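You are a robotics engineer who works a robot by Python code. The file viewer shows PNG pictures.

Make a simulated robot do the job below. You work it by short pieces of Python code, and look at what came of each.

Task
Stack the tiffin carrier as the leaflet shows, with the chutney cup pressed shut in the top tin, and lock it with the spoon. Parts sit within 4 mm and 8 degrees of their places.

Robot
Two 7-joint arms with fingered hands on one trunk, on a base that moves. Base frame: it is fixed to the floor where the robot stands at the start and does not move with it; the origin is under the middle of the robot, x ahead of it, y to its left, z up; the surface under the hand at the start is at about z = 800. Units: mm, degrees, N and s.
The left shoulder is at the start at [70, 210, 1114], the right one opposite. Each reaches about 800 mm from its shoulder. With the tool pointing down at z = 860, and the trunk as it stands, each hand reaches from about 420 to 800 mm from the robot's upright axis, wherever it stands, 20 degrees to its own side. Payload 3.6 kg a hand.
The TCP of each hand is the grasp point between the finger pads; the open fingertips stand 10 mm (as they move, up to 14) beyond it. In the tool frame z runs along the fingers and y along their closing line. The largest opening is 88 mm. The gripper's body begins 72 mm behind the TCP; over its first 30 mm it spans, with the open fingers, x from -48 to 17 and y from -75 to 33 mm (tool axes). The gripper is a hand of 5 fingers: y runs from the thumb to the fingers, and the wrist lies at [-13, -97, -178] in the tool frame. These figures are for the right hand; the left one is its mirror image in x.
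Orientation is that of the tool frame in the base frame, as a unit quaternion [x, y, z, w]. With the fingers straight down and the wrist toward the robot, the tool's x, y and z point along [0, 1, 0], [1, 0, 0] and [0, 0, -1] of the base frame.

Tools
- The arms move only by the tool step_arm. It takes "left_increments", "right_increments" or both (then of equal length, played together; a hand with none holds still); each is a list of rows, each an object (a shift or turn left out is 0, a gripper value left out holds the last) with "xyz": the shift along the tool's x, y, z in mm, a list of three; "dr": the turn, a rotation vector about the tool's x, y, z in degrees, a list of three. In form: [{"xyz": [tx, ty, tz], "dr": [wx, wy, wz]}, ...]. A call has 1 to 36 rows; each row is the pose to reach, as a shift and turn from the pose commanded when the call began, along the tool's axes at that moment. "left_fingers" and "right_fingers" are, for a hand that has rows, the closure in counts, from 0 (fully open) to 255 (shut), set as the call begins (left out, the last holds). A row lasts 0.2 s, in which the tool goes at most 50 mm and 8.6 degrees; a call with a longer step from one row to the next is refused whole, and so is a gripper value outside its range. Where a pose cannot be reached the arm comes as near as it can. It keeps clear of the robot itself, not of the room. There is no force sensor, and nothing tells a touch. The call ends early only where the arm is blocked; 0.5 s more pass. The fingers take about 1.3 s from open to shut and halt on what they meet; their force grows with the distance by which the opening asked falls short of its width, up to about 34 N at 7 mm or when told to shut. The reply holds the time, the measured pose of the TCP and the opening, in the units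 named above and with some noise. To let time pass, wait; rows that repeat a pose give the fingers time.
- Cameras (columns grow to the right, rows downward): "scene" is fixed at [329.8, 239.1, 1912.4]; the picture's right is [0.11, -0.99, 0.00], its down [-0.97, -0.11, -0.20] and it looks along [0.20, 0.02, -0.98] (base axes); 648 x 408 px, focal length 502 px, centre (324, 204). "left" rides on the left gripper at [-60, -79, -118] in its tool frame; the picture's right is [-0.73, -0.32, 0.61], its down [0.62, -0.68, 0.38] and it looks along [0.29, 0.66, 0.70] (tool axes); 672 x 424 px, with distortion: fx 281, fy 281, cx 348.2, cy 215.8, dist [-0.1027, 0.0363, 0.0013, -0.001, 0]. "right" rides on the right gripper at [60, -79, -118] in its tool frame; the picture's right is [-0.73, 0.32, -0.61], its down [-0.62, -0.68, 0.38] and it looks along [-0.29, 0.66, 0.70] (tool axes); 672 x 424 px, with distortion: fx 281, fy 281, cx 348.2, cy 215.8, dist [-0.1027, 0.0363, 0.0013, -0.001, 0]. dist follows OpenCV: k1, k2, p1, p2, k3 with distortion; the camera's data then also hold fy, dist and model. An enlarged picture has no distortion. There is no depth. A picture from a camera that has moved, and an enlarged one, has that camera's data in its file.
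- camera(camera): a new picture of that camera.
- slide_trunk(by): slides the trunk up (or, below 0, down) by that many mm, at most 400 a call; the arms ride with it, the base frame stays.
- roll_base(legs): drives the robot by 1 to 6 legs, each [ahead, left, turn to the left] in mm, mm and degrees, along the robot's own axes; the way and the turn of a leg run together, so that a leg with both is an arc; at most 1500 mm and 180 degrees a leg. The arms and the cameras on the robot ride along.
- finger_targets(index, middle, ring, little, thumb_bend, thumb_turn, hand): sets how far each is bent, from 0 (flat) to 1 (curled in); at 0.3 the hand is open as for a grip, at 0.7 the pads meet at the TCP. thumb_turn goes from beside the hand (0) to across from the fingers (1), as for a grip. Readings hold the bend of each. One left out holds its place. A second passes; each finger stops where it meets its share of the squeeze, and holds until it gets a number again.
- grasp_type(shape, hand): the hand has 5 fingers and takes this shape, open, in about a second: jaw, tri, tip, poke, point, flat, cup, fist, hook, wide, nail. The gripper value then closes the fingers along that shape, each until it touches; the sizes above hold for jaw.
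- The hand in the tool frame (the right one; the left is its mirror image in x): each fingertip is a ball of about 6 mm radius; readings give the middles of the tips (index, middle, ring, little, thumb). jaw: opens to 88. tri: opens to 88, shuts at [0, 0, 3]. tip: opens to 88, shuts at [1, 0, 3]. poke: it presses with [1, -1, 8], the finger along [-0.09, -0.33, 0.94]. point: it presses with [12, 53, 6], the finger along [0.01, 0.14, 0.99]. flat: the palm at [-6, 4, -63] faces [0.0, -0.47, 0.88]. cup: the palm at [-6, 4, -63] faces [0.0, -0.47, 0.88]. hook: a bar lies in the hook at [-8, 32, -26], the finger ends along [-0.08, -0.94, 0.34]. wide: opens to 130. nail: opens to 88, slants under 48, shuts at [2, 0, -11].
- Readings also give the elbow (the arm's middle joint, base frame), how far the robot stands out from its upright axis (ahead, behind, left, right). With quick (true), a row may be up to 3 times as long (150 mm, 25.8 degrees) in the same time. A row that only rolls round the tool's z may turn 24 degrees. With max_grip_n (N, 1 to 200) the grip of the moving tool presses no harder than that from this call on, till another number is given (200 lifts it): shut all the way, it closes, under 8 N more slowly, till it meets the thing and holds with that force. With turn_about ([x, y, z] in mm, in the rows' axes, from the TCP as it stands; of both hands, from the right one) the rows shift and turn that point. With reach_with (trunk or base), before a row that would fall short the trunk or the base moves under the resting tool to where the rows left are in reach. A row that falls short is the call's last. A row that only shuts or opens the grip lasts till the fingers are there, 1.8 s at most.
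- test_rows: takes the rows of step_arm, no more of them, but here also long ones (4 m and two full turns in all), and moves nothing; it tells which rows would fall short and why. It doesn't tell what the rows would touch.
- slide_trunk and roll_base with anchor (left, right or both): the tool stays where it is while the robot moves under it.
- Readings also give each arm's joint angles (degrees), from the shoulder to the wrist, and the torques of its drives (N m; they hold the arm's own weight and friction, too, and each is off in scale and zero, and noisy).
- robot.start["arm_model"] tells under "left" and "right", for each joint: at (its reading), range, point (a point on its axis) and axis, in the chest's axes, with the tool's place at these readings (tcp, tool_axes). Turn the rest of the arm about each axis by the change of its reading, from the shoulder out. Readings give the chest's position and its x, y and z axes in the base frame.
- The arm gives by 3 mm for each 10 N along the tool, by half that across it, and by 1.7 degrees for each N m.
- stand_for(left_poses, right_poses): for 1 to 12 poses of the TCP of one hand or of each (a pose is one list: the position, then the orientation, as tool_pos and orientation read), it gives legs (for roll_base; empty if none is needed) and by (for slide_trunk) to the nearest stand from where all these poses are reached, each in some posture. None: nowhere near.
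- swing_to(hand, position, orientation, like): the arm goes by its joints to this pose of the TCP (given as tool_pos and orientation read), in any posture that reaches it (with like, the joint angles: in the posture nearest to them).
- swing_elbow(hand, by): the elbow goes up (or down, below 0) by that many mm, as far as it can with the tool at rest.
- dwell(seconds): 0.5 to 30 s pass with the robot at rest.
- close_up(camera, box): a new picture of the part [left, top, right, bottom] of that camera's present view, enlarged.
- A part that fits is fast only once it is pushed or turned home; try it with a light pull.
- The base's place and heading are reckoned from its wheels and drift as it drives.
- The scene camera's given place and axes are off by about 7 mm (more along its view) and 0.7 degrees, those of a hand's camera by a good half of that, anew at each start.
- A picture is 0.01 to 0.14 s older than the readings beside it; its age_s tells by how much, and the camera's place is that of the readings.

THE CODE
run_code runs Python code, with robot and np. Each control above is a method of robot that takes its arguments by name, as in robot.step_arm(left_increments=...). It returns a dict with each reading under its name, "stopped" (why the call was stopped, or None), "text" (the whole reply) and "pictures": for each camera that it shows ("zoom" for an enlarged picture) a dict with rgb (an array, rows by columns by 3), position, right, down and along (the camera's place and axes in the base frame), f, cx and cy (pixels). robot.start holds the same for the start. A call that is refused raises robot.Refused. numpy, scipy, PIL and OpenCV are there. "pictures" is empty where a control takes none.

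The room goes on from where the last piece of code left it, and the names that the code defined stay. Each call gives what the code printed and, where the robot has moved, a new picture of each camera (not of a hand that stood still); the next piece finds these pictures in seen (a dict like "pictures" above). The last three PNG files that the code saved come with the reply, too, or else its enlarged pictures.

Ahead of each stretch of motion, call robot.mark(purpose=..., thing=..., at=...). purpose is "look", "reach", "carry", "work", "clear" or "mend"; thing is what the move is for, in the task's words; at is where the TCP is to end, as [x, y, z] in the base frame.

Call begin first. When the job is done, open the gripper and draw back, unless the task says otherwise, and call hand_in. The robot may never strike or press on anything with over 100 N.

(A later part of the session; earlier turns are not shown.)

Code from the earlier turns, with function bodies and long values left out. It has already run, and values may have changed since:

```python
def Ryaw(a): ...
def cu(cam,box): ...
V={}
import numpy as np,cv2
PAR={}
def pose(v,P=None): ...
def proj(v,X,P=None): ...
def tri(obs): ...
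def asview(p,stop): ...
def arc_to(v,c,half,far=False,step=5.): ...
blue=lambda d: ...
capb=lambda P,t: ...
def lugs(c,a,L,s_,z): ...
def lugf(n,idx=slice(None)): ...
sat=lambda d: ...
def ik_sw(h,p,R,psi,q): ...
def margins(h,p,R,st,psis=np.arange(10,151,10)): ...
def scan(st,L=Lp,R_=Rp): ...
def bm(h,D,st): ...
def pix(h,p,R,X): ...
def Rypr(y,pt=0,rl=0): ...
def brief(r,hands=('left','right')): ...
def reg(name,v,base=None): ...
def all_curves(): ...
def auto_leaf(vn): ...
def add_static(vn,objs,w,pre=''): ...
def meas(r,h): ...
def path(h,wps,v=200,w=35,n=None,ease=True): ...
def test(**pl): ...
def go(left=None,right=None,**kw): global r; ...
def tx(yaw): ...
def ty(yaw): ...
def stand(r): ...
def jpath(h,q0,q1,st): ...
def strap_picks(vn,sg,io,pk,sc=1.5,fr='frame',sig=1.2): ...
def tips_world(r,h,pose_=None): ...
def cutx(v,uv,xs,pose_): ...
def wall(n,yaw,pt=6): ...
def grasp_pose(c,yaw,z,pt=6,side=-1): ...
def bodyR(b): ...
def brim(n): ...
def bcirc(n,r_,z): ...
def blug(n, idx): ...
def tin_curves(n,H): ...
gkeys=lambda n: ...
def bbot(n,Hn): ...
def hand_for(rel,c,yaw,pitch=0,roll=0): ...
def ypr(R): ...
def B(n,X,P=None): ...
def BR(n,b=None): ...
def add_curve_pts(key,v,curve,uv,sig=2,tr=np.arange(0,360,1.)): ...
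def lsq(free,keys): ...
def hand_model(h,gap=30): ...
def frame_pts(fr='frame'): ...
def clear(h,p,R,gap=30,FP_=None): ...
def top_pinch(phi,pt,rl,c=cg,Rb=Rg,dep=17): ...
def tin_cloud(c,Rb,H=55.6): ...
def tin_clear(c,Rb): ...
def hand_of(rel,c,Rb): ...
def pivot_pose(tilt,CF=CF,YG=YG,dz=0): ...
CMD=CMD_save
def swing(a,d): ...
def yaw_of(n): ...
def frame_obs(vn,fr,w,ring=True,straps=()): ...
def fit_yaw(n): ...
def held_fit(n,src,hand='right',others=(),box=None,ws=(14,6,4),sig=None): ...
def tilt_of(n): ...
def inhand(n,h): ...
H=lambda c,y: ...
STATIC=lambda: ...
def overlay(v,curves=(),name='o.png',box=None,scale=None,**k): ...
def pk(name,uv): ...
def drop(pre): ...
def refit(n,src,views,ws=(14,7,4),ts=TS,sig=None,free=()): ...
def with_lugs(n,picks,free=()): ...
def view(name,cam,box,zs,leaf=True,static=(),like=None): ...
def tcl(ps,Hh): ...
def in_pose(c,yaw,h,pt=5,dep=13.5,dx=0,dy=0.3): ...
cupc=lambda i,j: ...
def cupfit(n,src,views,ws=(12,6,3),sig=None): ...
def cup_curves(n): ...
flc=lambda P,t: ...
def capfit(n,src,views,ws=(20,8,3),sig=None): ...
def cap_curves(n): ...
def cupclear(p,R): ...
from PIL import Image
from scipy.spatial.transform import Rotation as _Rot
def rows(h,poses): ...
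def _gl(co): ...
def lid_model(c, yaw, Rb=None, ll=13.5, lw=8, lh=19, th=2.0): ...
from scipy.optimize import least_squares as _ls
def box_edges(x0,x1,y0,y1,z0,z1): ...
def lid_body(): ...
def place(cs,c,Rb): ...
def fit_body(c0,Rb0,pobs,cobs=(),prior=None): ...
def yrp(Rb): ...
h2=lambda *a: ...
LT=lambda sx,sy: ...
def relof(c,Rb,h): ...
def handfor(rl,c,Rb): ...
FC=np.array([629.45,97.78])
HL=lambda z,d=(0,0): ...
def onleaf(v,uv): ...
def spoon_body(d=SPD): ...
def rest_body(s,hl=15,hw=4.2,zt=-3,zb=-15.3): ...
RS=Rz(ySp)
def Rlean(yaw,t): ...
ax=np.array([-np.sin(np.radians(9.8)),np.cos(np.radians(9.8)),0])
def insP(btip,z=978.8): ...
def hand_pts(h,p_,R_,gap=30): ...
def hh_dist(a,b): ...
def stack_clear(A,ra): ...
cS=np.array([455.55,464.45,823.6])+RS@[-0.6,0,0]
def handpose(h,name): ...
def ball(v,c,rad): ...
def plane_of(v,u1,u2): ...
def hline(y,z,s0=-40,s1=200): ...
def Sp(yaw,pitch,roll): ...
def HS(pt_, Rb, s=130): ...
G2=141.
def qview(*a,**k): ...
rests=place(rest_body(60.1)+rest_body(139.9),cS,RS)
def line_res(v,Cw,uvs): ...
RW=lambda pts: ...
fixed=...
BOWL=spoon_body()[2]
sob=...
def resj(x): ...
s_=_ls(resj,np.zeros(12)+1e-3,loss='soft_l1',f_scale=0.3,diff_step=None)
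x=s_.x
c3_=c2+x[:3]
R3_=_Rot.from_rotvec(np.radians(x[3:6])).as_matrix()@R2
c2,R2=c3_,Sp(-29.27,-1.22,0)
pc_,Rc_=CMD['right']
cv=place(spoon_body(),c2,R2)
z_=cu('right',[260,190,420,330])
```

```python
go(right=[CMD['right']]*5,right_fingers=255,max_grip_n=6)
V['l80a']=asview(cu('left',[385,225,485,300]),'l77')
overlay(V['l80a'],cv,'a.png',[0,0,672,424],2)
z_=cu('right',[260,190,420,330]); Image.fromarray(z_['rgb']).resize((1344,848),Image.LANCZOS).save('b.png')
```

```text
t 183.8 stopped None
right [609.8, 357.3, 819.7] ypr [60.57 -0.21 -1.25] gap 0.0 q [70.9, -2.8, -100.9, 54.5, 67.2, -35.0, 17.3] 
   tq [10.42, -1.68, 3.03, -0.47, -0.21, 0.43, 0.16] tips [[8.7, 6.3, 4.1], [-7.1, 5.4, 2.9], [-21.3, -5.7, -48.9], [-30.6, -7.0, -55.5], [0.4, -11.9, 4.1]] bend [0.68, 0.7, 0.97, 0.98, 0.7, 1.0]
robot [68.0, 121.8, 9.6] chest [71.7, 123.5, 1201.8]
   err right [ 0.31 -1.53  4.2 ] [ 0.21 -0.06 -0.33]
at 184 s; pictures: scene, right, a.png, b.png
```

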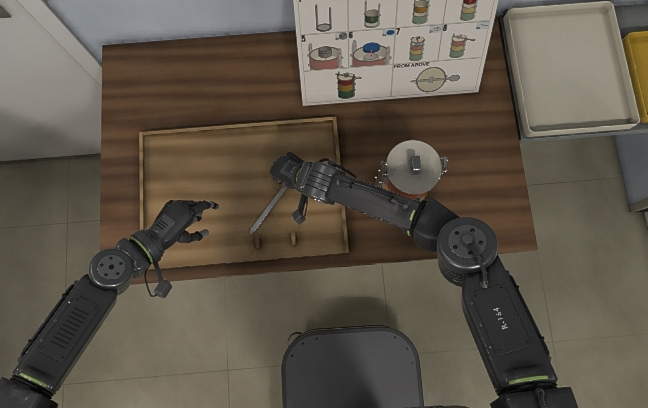

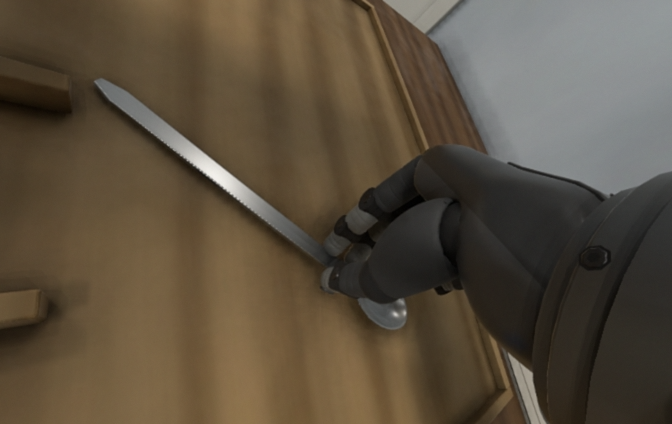

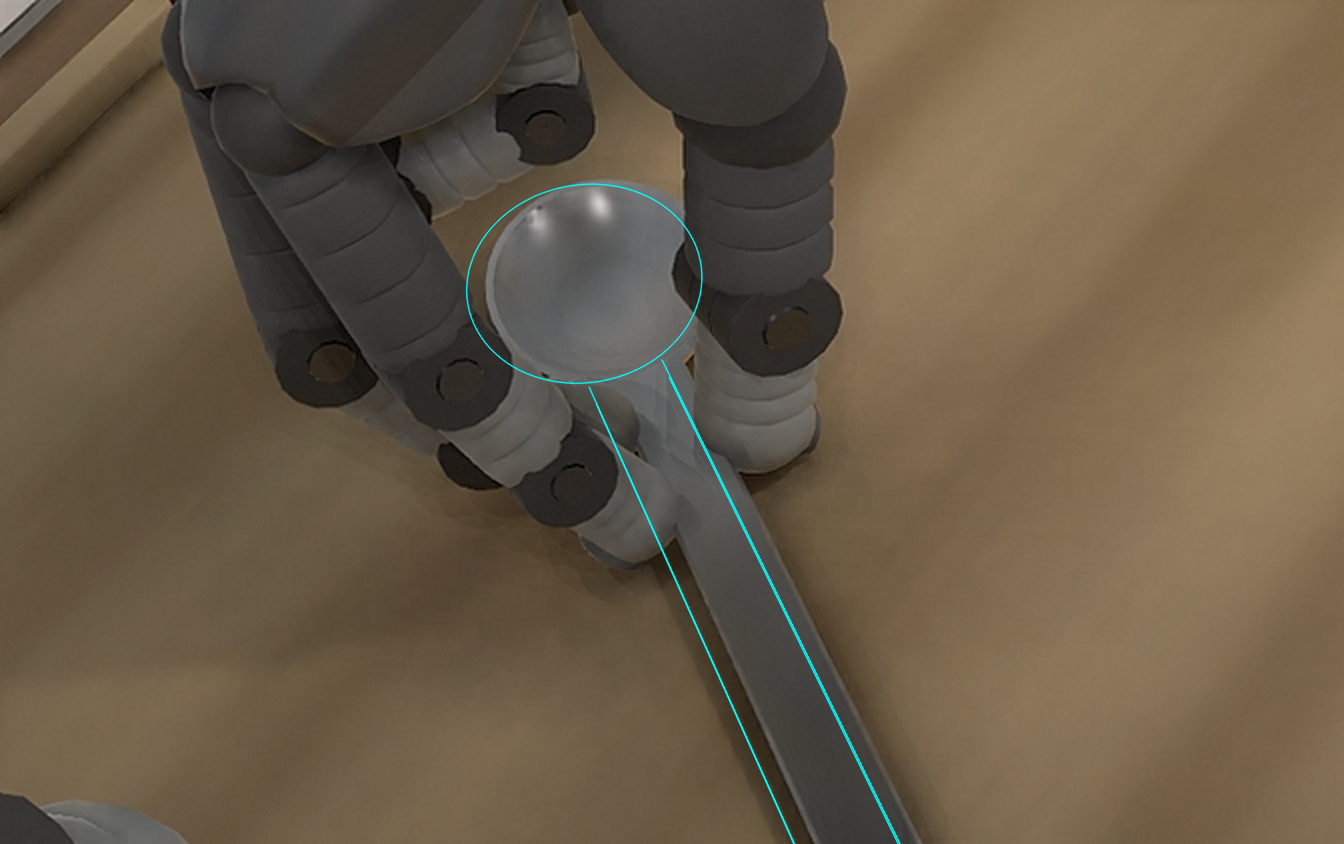

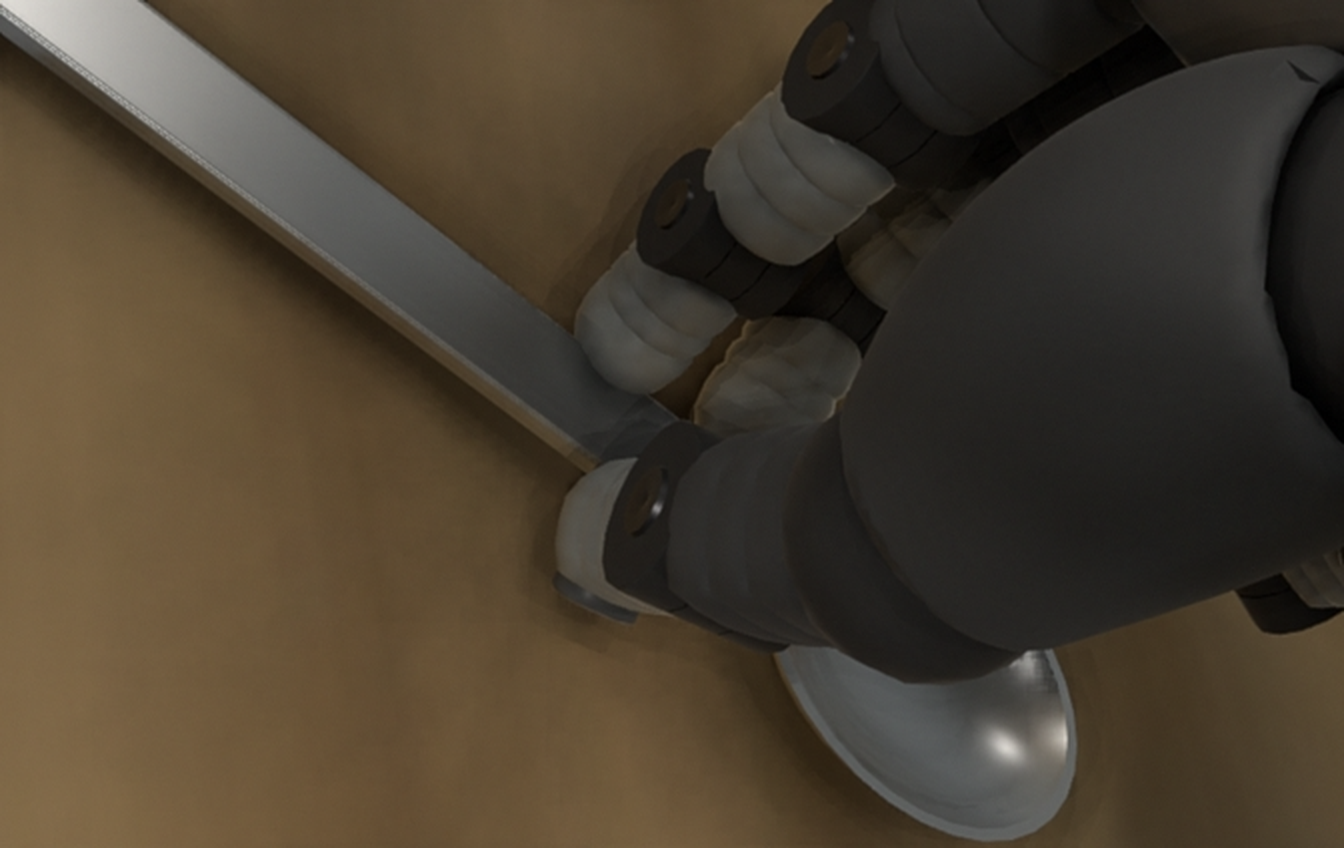

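```python
pc_,Rc_=CMD['right']
robot.mark(purpose='carry',thing='spoon',at=[float(x) for x in np.array([*FC,982.])+ax*(66-141)])
go(right=path('right',[(pc_+[0,0,15],Rc_)],v=22))
V['l81a']=asview(cu('left',[385,215,485,290]),'l77')
cv=place(spoon_body(),c2+[-1,-2,11],R2)
overlay(V['l81a'],cv,'a.png',[0,0,672,424],2)
z_=cu('right',[260,190,420,330]); Image.fromarray(z_['rgb']).resize((1344,848),Image.LANCZOS).save('b.png')
V['l81b']=asview(cu('left',[370,200,530,380]),'l77'); overlay(V['l81b'],cv,'c.png',[0,0,672,424],2)
```

```text
t 185.3 stopped None
right [608.7, 357.4, 832.6] ypr [60.68 -0.32 -1.22] gap 0.0 q [68.3, -1.2, -92.8, 57.3, 61.3, -40.3, 15.9] 
   tq [12.29, -1.97, 4.4, 0.82, -0.2, 0.58, 0.24] tips [[7.3, 1.6, 2.7], [-7.5, 4.5, 2.2], [-21.3, -3.8, -55.1], [-30.6, -5.1, -58.2], [-1.2, -4.2, 1.1]] bend [0.71, 0.71, 1.0, 1.0, 0.71, 1.0]
robot [68.0, 121.8, 9.6] chest [72.2, 124.8, 1202.6]
   err right [-0.79 -1.43  2.1 ] [ 0.32 -0.09 -0.22]
at 185 s; pictures: scene, right, a.png, b.png, c.png
```

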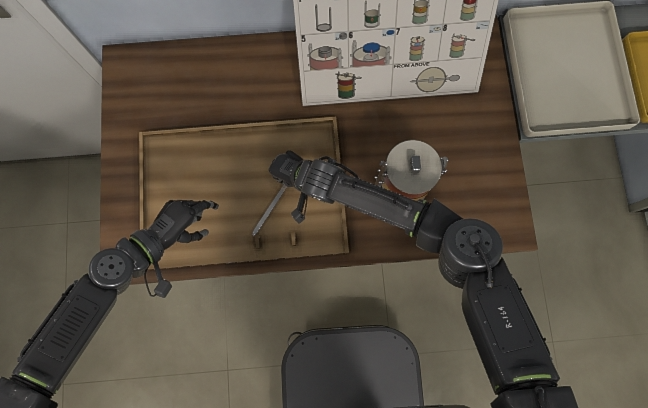

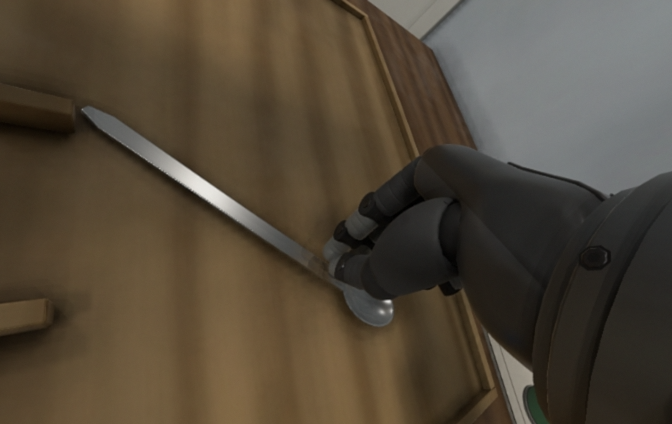

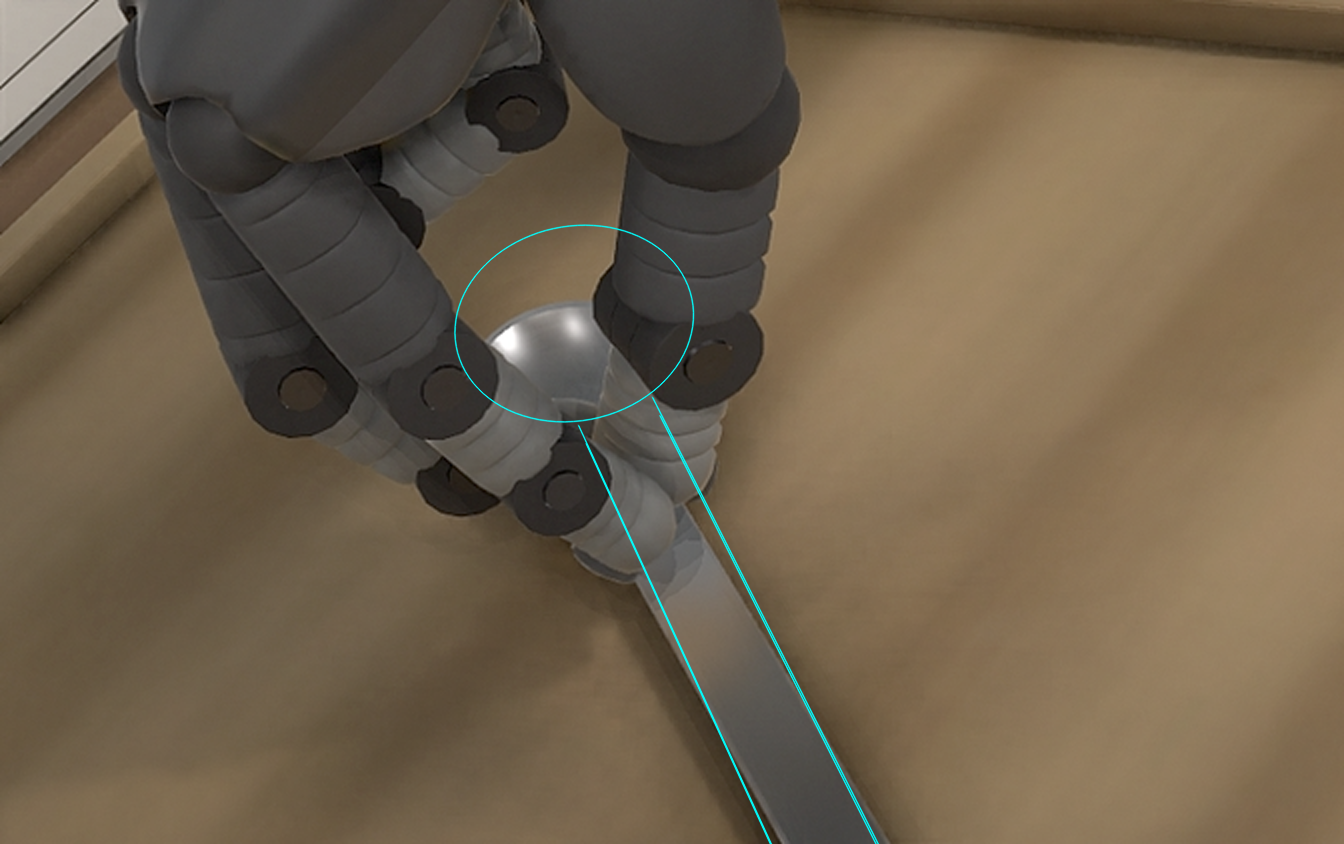

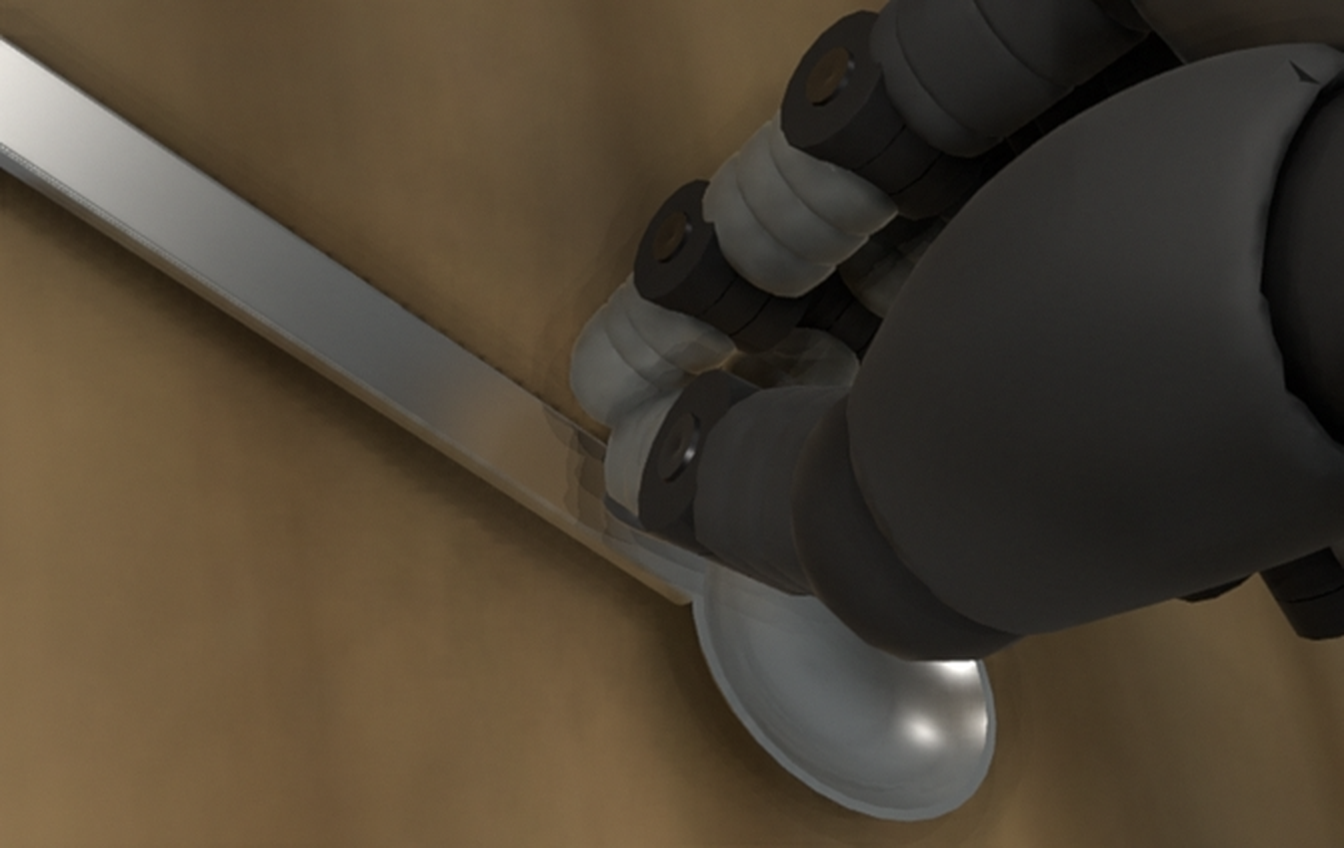

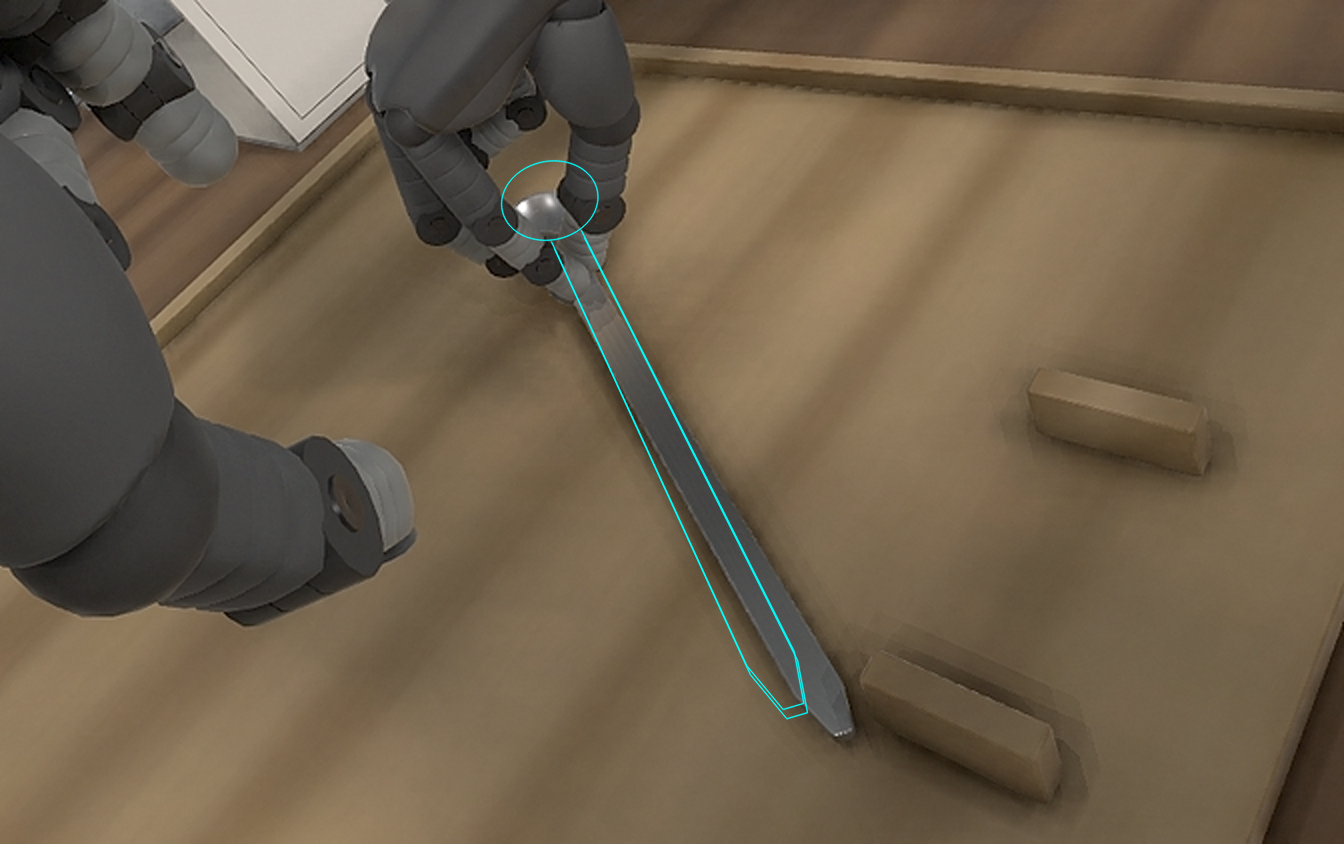

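```python
robot.mark(purpose='mend',thing='spoon',at=[606.,357.,815.])
r=robot.grasp_type(shape='nail',hand='right')
print(r['right_fingertips'],r['right_finger_gap'],r['right_bend'],r['right_tool_pos'])
qview('r82','right',[0,60,420,380],3)
V['l82a']=asview(cu('left',[385,215,485,290]),'l77'); V['l82b']=asview(cu('left',[440,270,580,380]),'l77')
V['s82']=asview(cu('scene',[236,175,322,242]),'s0')
cv=place(spoon_body(),c2+[-3,-6,0],Sp(-26.5,-1.22,0))
overlay(V['l82a'],cv,'a.png',[0,0,672,424],2); overlay(V['l82b'],cv,'b.png',[0,0,672,424],2); overlay(V['s82'],cv,'c.png',[0,0,648,408],2)
```

```text
[[2.3, 46.3, 2.7], [-6.9, -4.0, -36.4], [-20.5, -5.1, -48.3], [-30.3, -6.1, -54.9], [-1.2, -47.0, 2.0]] 82.1 [0.32, 0.91, 0.96, 0.98, 0.32, 0.97] [608.7, 357.2, 832.6]
leaf r82 few 0
leaf r82 few 0
r82 [0. 0. 0. 0. 0. 0.]
leaf_l0 n150 0.12; leaf_r0 n184 0.08; rim_green_s0 n64 0.40; rim_green_l0 n64 0.24; rim_yellow_s0 n66 0.33; rim_yellow_l
at 186 s; pictures: scene, right, a.png, b.png, c.png
```

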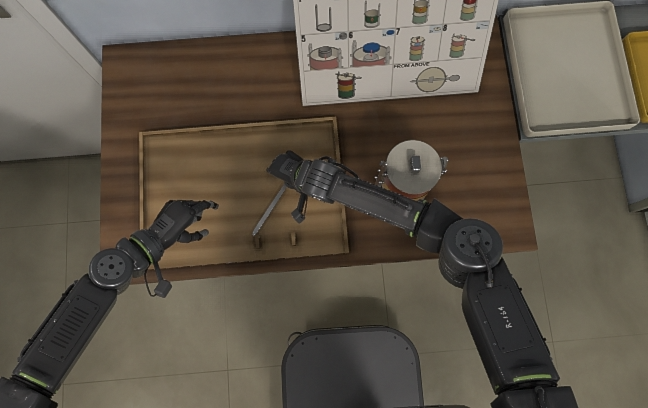

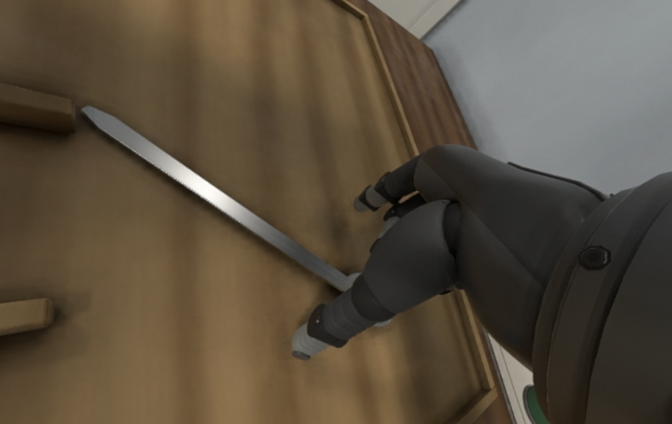

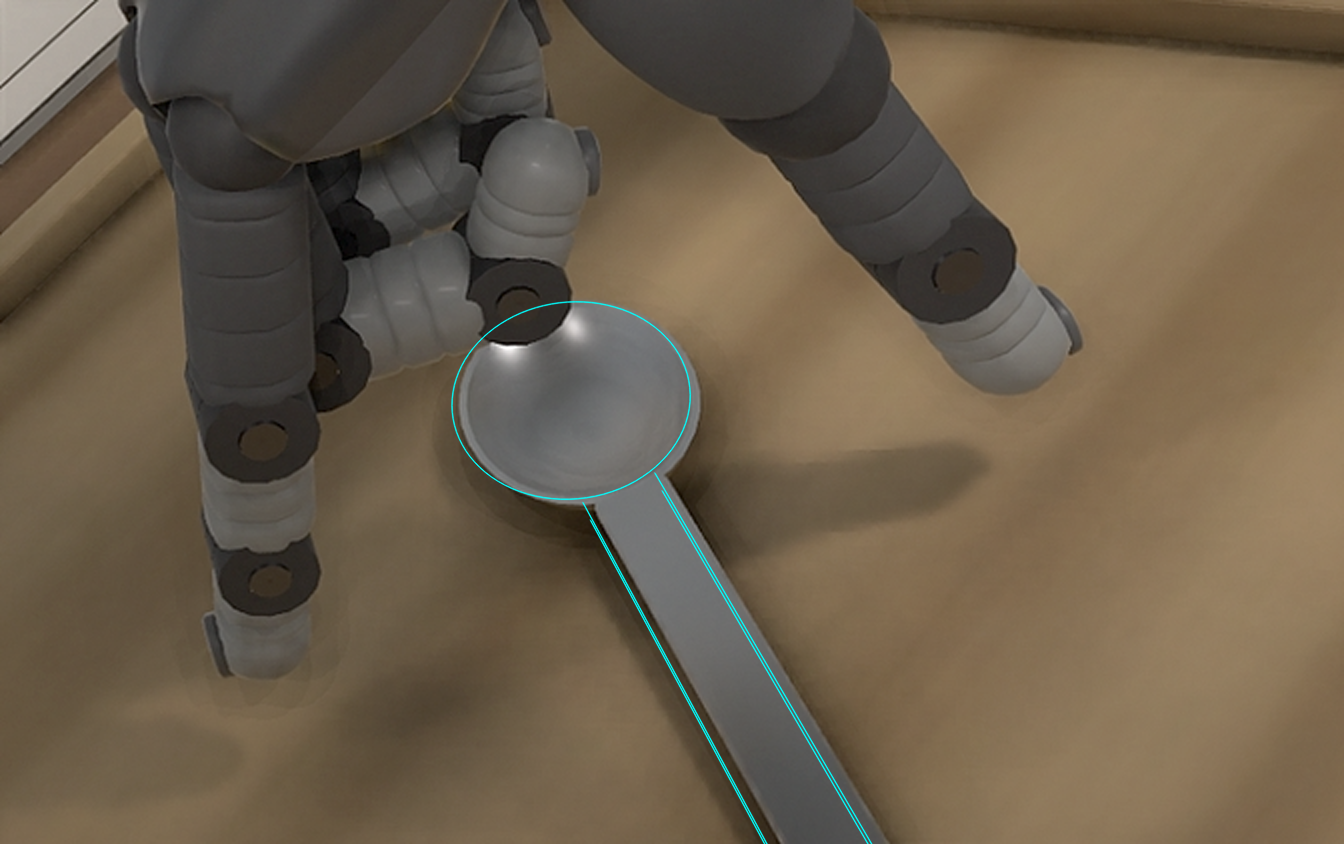

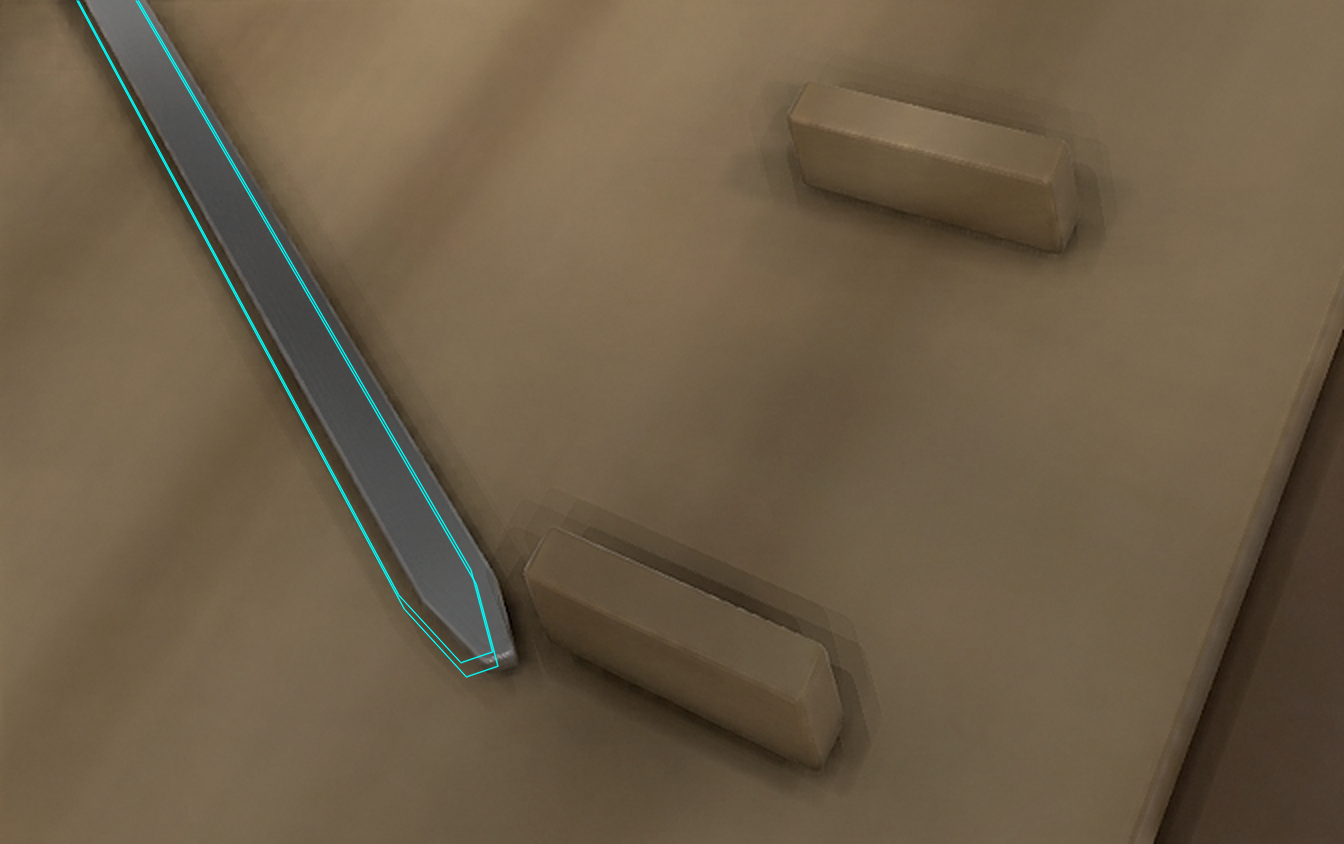

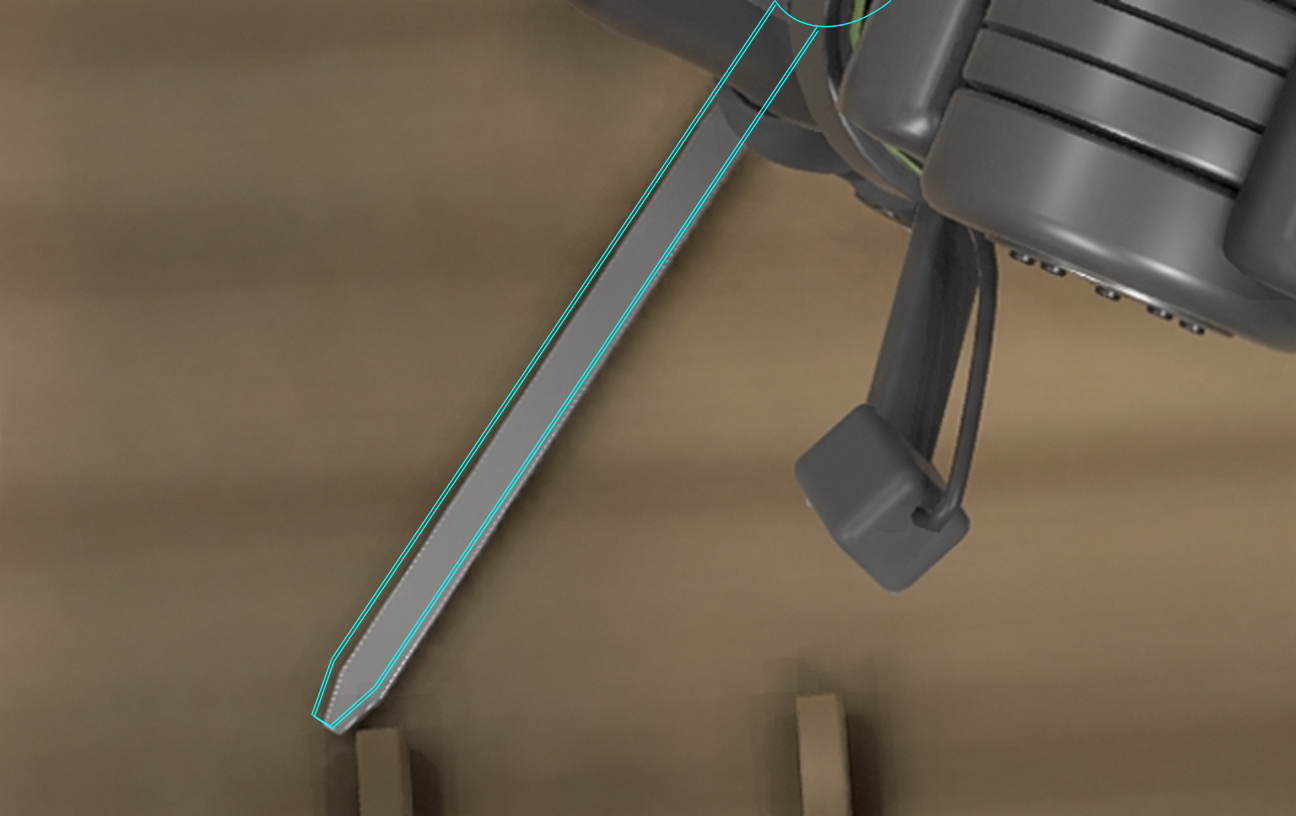

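```python
sob=[('l82a',hline(4.75,-0.5,90,170),h2((597,512),(781,843))),('l82a',hline(-4.75,-0.5,90,170),h2((667,475),(887,843))),('l82a',BOWL,h2((460,405),(700,398),(520,492),(680,458))),
     ('l82b',hline(4.75,-0.5,0,110),h2((92,0),(422,600))),('l82b',hline(-4.75,-0.5,0,110),h2((148,0),(496,577))),('l82b',np.array([[0,-3,-2.9],[0,3,-2.9]]),h2((490,671),(515,665))),
     ('s82',hline(4.75,-0.5,0,150),h2((722,100),(342,672))),('s82',hline(-4.75,-1,0,150),h2((745,152),(385,697))),('s82',np.array([[0,-3,-1.5],[0,3,-1.5]]),h2((324,725),(338,735)))]
def res2(x):
    c=np.array([x[0],x[1],811.0]); Rb=Sp(x[2],x[3],0); o=[(x[3]+1.22)/0.1*0.25]
    for v,C,u in sob: o+=line_res(V[v],c+C@Rb.T,u)
    return np.array(o)
s_=_ls(res2,[483,419,-26,-1.2],loss='soft_l1',f_scale=0.3); print(np.round(s_.fun,2),s_.x)
c2=np.array([*s_.x[:2],811.0]); R2=Sp(s_.x[2],s_.x[3],0); yS2=s_.x[2]
G2=140.; g2=c2+R2@[G2,0,-1.5]; print(g2)
Rg2=Ryaw(yS2+90)
gN=np.array([*g2[:2],0])-1.5*Rg2[:,0]
robot.mark(purpose='mend',thing='spoon',at=[float(gN[0]),float(gN[1]),812.])
go(right=path('right',[(gN+[0,0,825],Rg2)],v=10),right_fingers=197,max_grip_n=5)
cv=place(spoon_body(),c2,R2)
V['l83a']=asview(cu('left',[385,225,485,300]),'l77'); overlay(V['l83a'],cv,'a.png',[0,0,672,424],2)
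z_=cu('right',[260,190,420,330]); Image.fromarray(z_['rgb']).resize((1344,848),Image.LANCZOS).save('b.png')
```

```text
[ 0.63 -0.17 -0.39  0.08 -0.33  0.23 -0.13  0.3   0.24  0.87 -0.18  0.23 -0.2   0.17 -0.22  0.82  0.61  0.33  0.29  0.17 -0.  ] [481.69 418.84 -26.02  -0.97]
[607.5  357.42 811.86]
t 187.9 stopped None
right [608.0, 356.4, 826.4] ypr [63.87 -0.22  0.05] gap 23.1 q [67.3, -1.2, -91.5, 55.0, 67.1, -39.2, 7.1] 
   tq [11.37, -3.47, 3.93, 0.49, -0.23, 0.5, 0.28] tips [[2.1, 16.2, -10.3], [-7.3, -3.2, -38.5], [-20.7, -6.6, -46.3], [-29.9, -7.2, -51.8], [1.3, -18.4, -10.9]] bend [0.71, 0.93, 0.95, 0.96, 0.5, 1.0]
robot [68.0, 121.8, 9.6] chest [72.2, 124.8, 1202.6]
   err right [-0.85 -0.36  1.4 ] [ 0.22 -0.05 -0.11]
at 188 s; pictures: scene, right, a.png, b.png
```

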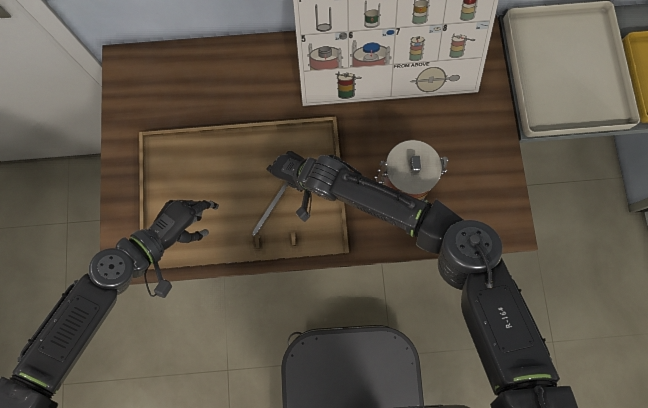

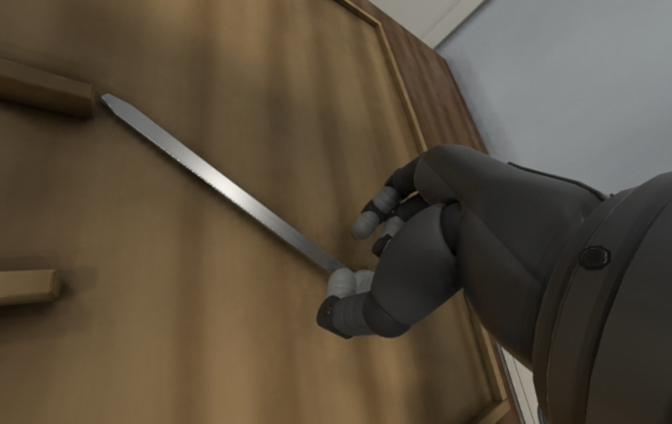

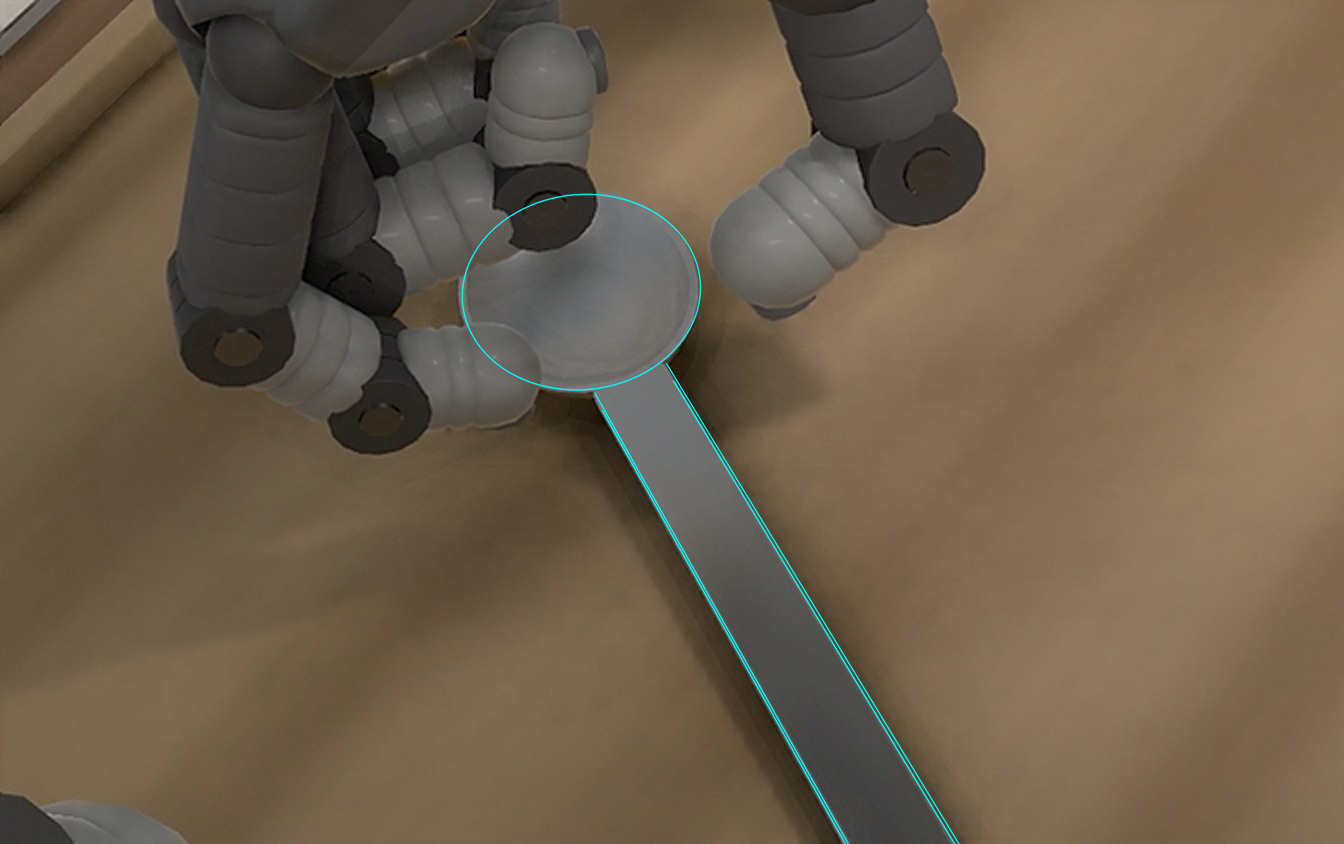

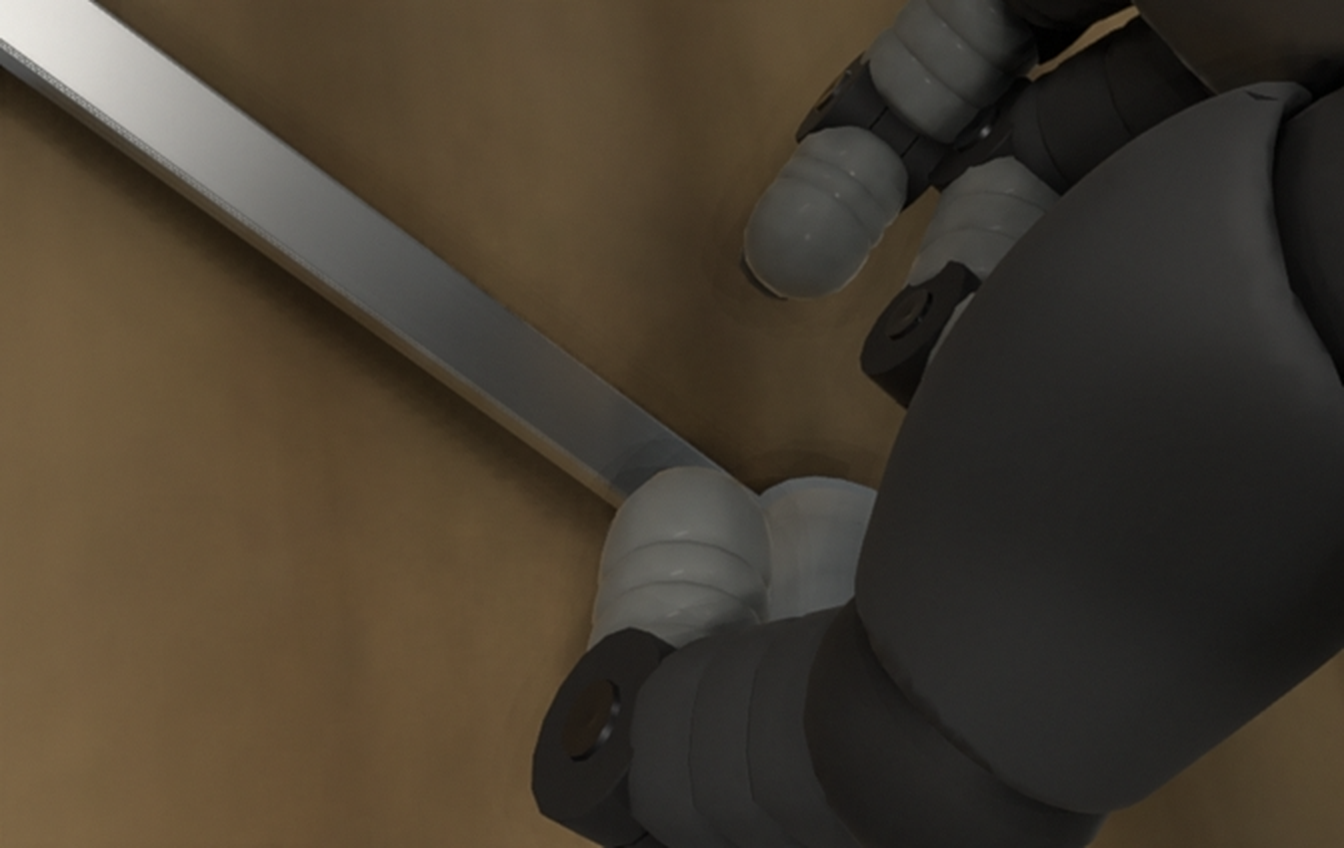

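```python
gN2=gN+1.0*Rg2[:,1]+[0.4,0.2,0]
go(right=path('right',[(gN2+[0,0,803.0],Rg2)],v=22))
V['l84a']=asview(cu('left',[385,235,485,310]),'l77'); overlay(V['l84a'],cv,'a.png',[0,0,672,424],2)
z_=cu('right',[260,190,420,330]); Image.fromarray(z_['rgb']).resize((1344,848),Image.LANCZOS).save('b.png')
```

```text
t 189.7 stopped None
right [609.1, 357.1, 804.3] ypr [63.87 -0.22  0.05] gap 20.5 q [64.9, -3.1, -91.3, 50.3, 67.8, -37.0, 3.7] 
   tq [11.19, -2.1, 3.71, 0.82, -0.22, 0.67, 0.27] tips [[2.0, 15.8, -10.3], [-7.3, -3.2, -38.5], [-20.6, -6.1, -47.1], [-29.9, -7.2, -51.8], [1.7, -15.4, -10.7]] bend [0.71, 0.93, 0.95, 0.96, 0.5, 1.0]
robot [68.0, 121.8, 9.6] chest [72.1, 124.9, 1202.6]
   err right [-0.59 -0.76  1.3 ] [ 0.22 -0.05 -0.11]
at 190 s; pictures: scene, right, a.png, b.png
```

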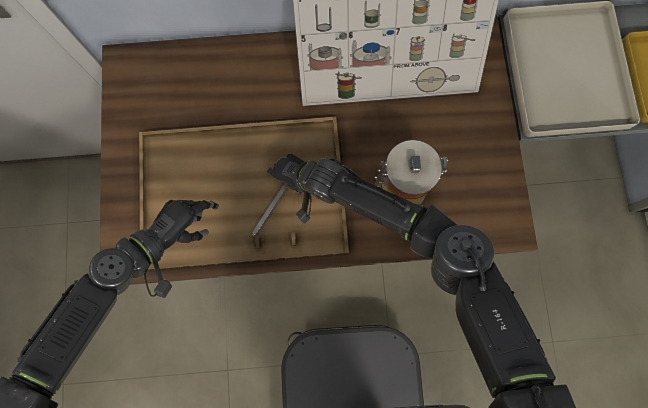

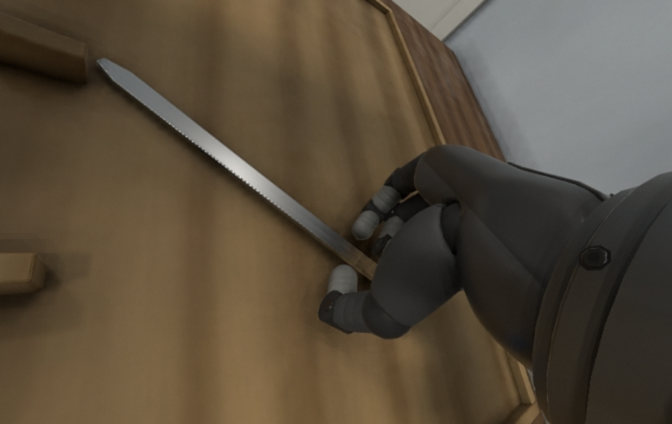

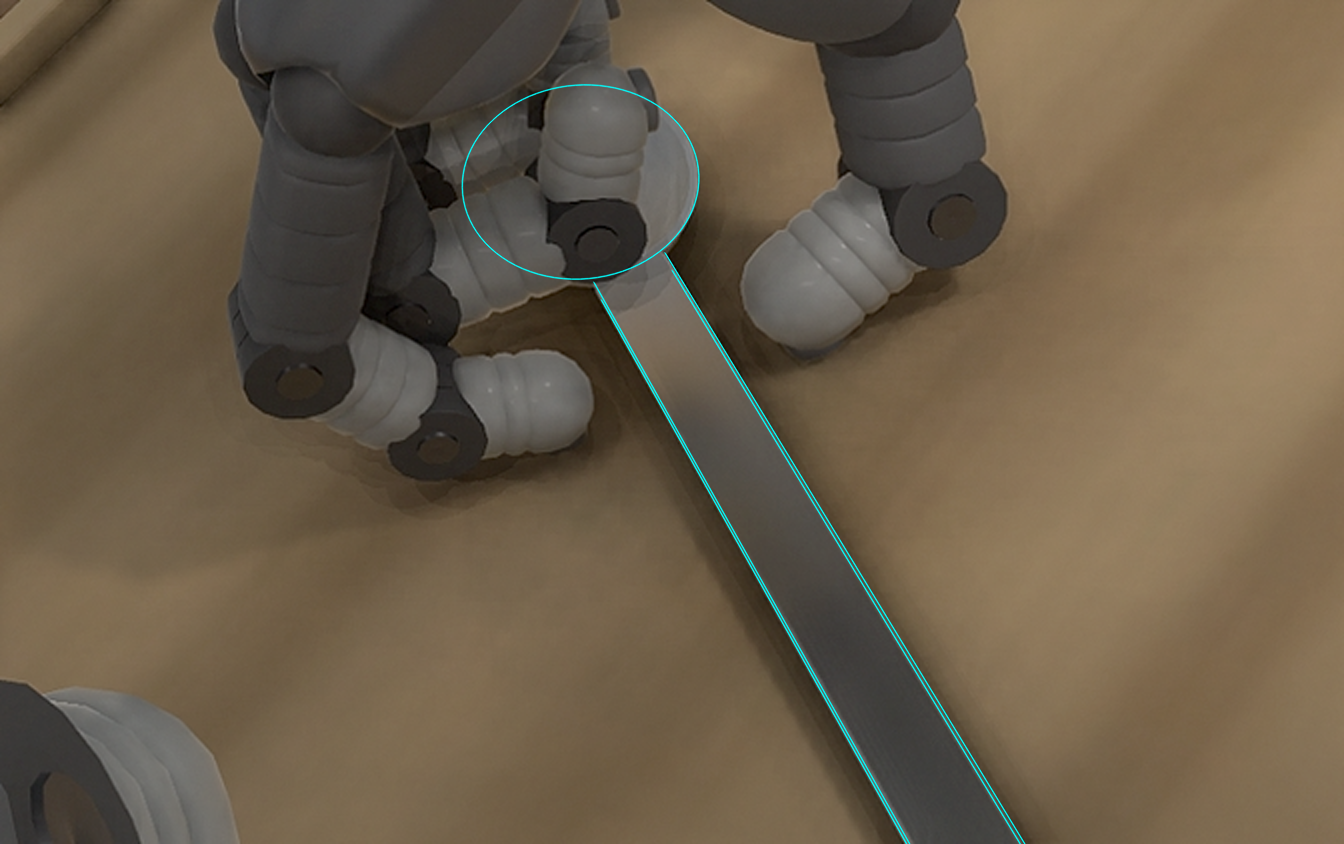

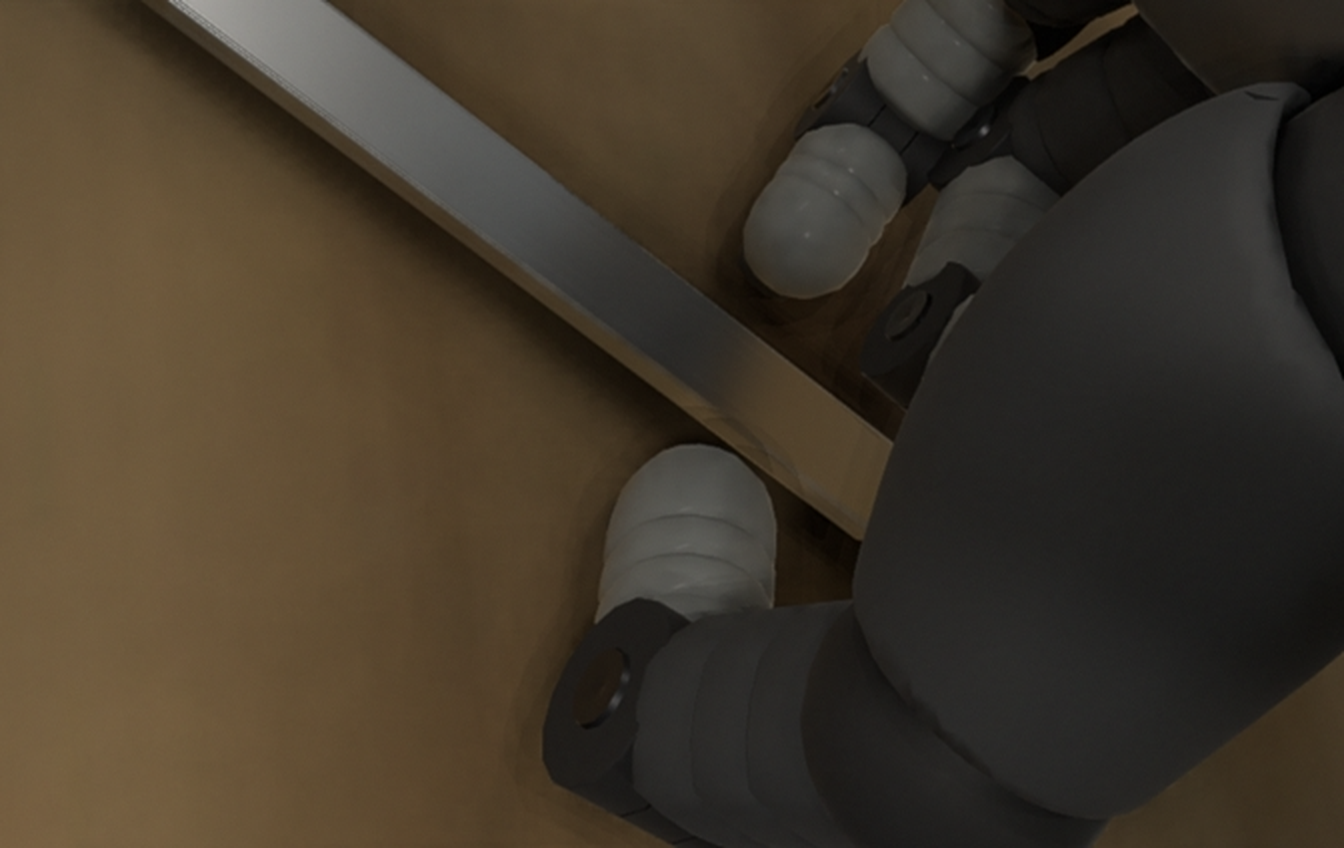

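```python
go(right=path('right',[(gN2+[0,0,800.8],Rg2)],v=8))
V['l85a']=asview(cu('left',[385,235,485,310]),'l77'); overlay(V['l85a'],cv,'a.png',[0,0,672,424],2)
```

```text
t 190.5 stopped None
right [608.8, 358.1, 802.2] ypr [63.87 -0.22  0.05] gap 21.2 q [64.7, -3.4, -91.2, 49.5, 68.1, -36.9, 3.0] 
   tq [10.77, -3.08, 3.86, 0.24, -0.18, 0.35, 0.27] tips [[2.0, 15.8, -10.3], [-7.3, -3.2, -38.5], [-20.6, -6.1, -47.1], [-29.9, -7.2, -51.8], [1.7, -15.5, -11.9]] bend [0.71, 0.93, 0.95, 0.96, 0.5, 1.0]
robot [68.0, 121.8, 9.6] chest [71.9, 124.7, 1202.7]
   err right [-0.89  0.24  1.4 ] [ 0.22 -0.05 -0.11]
at 191 s; pictures: scene, a.png
```

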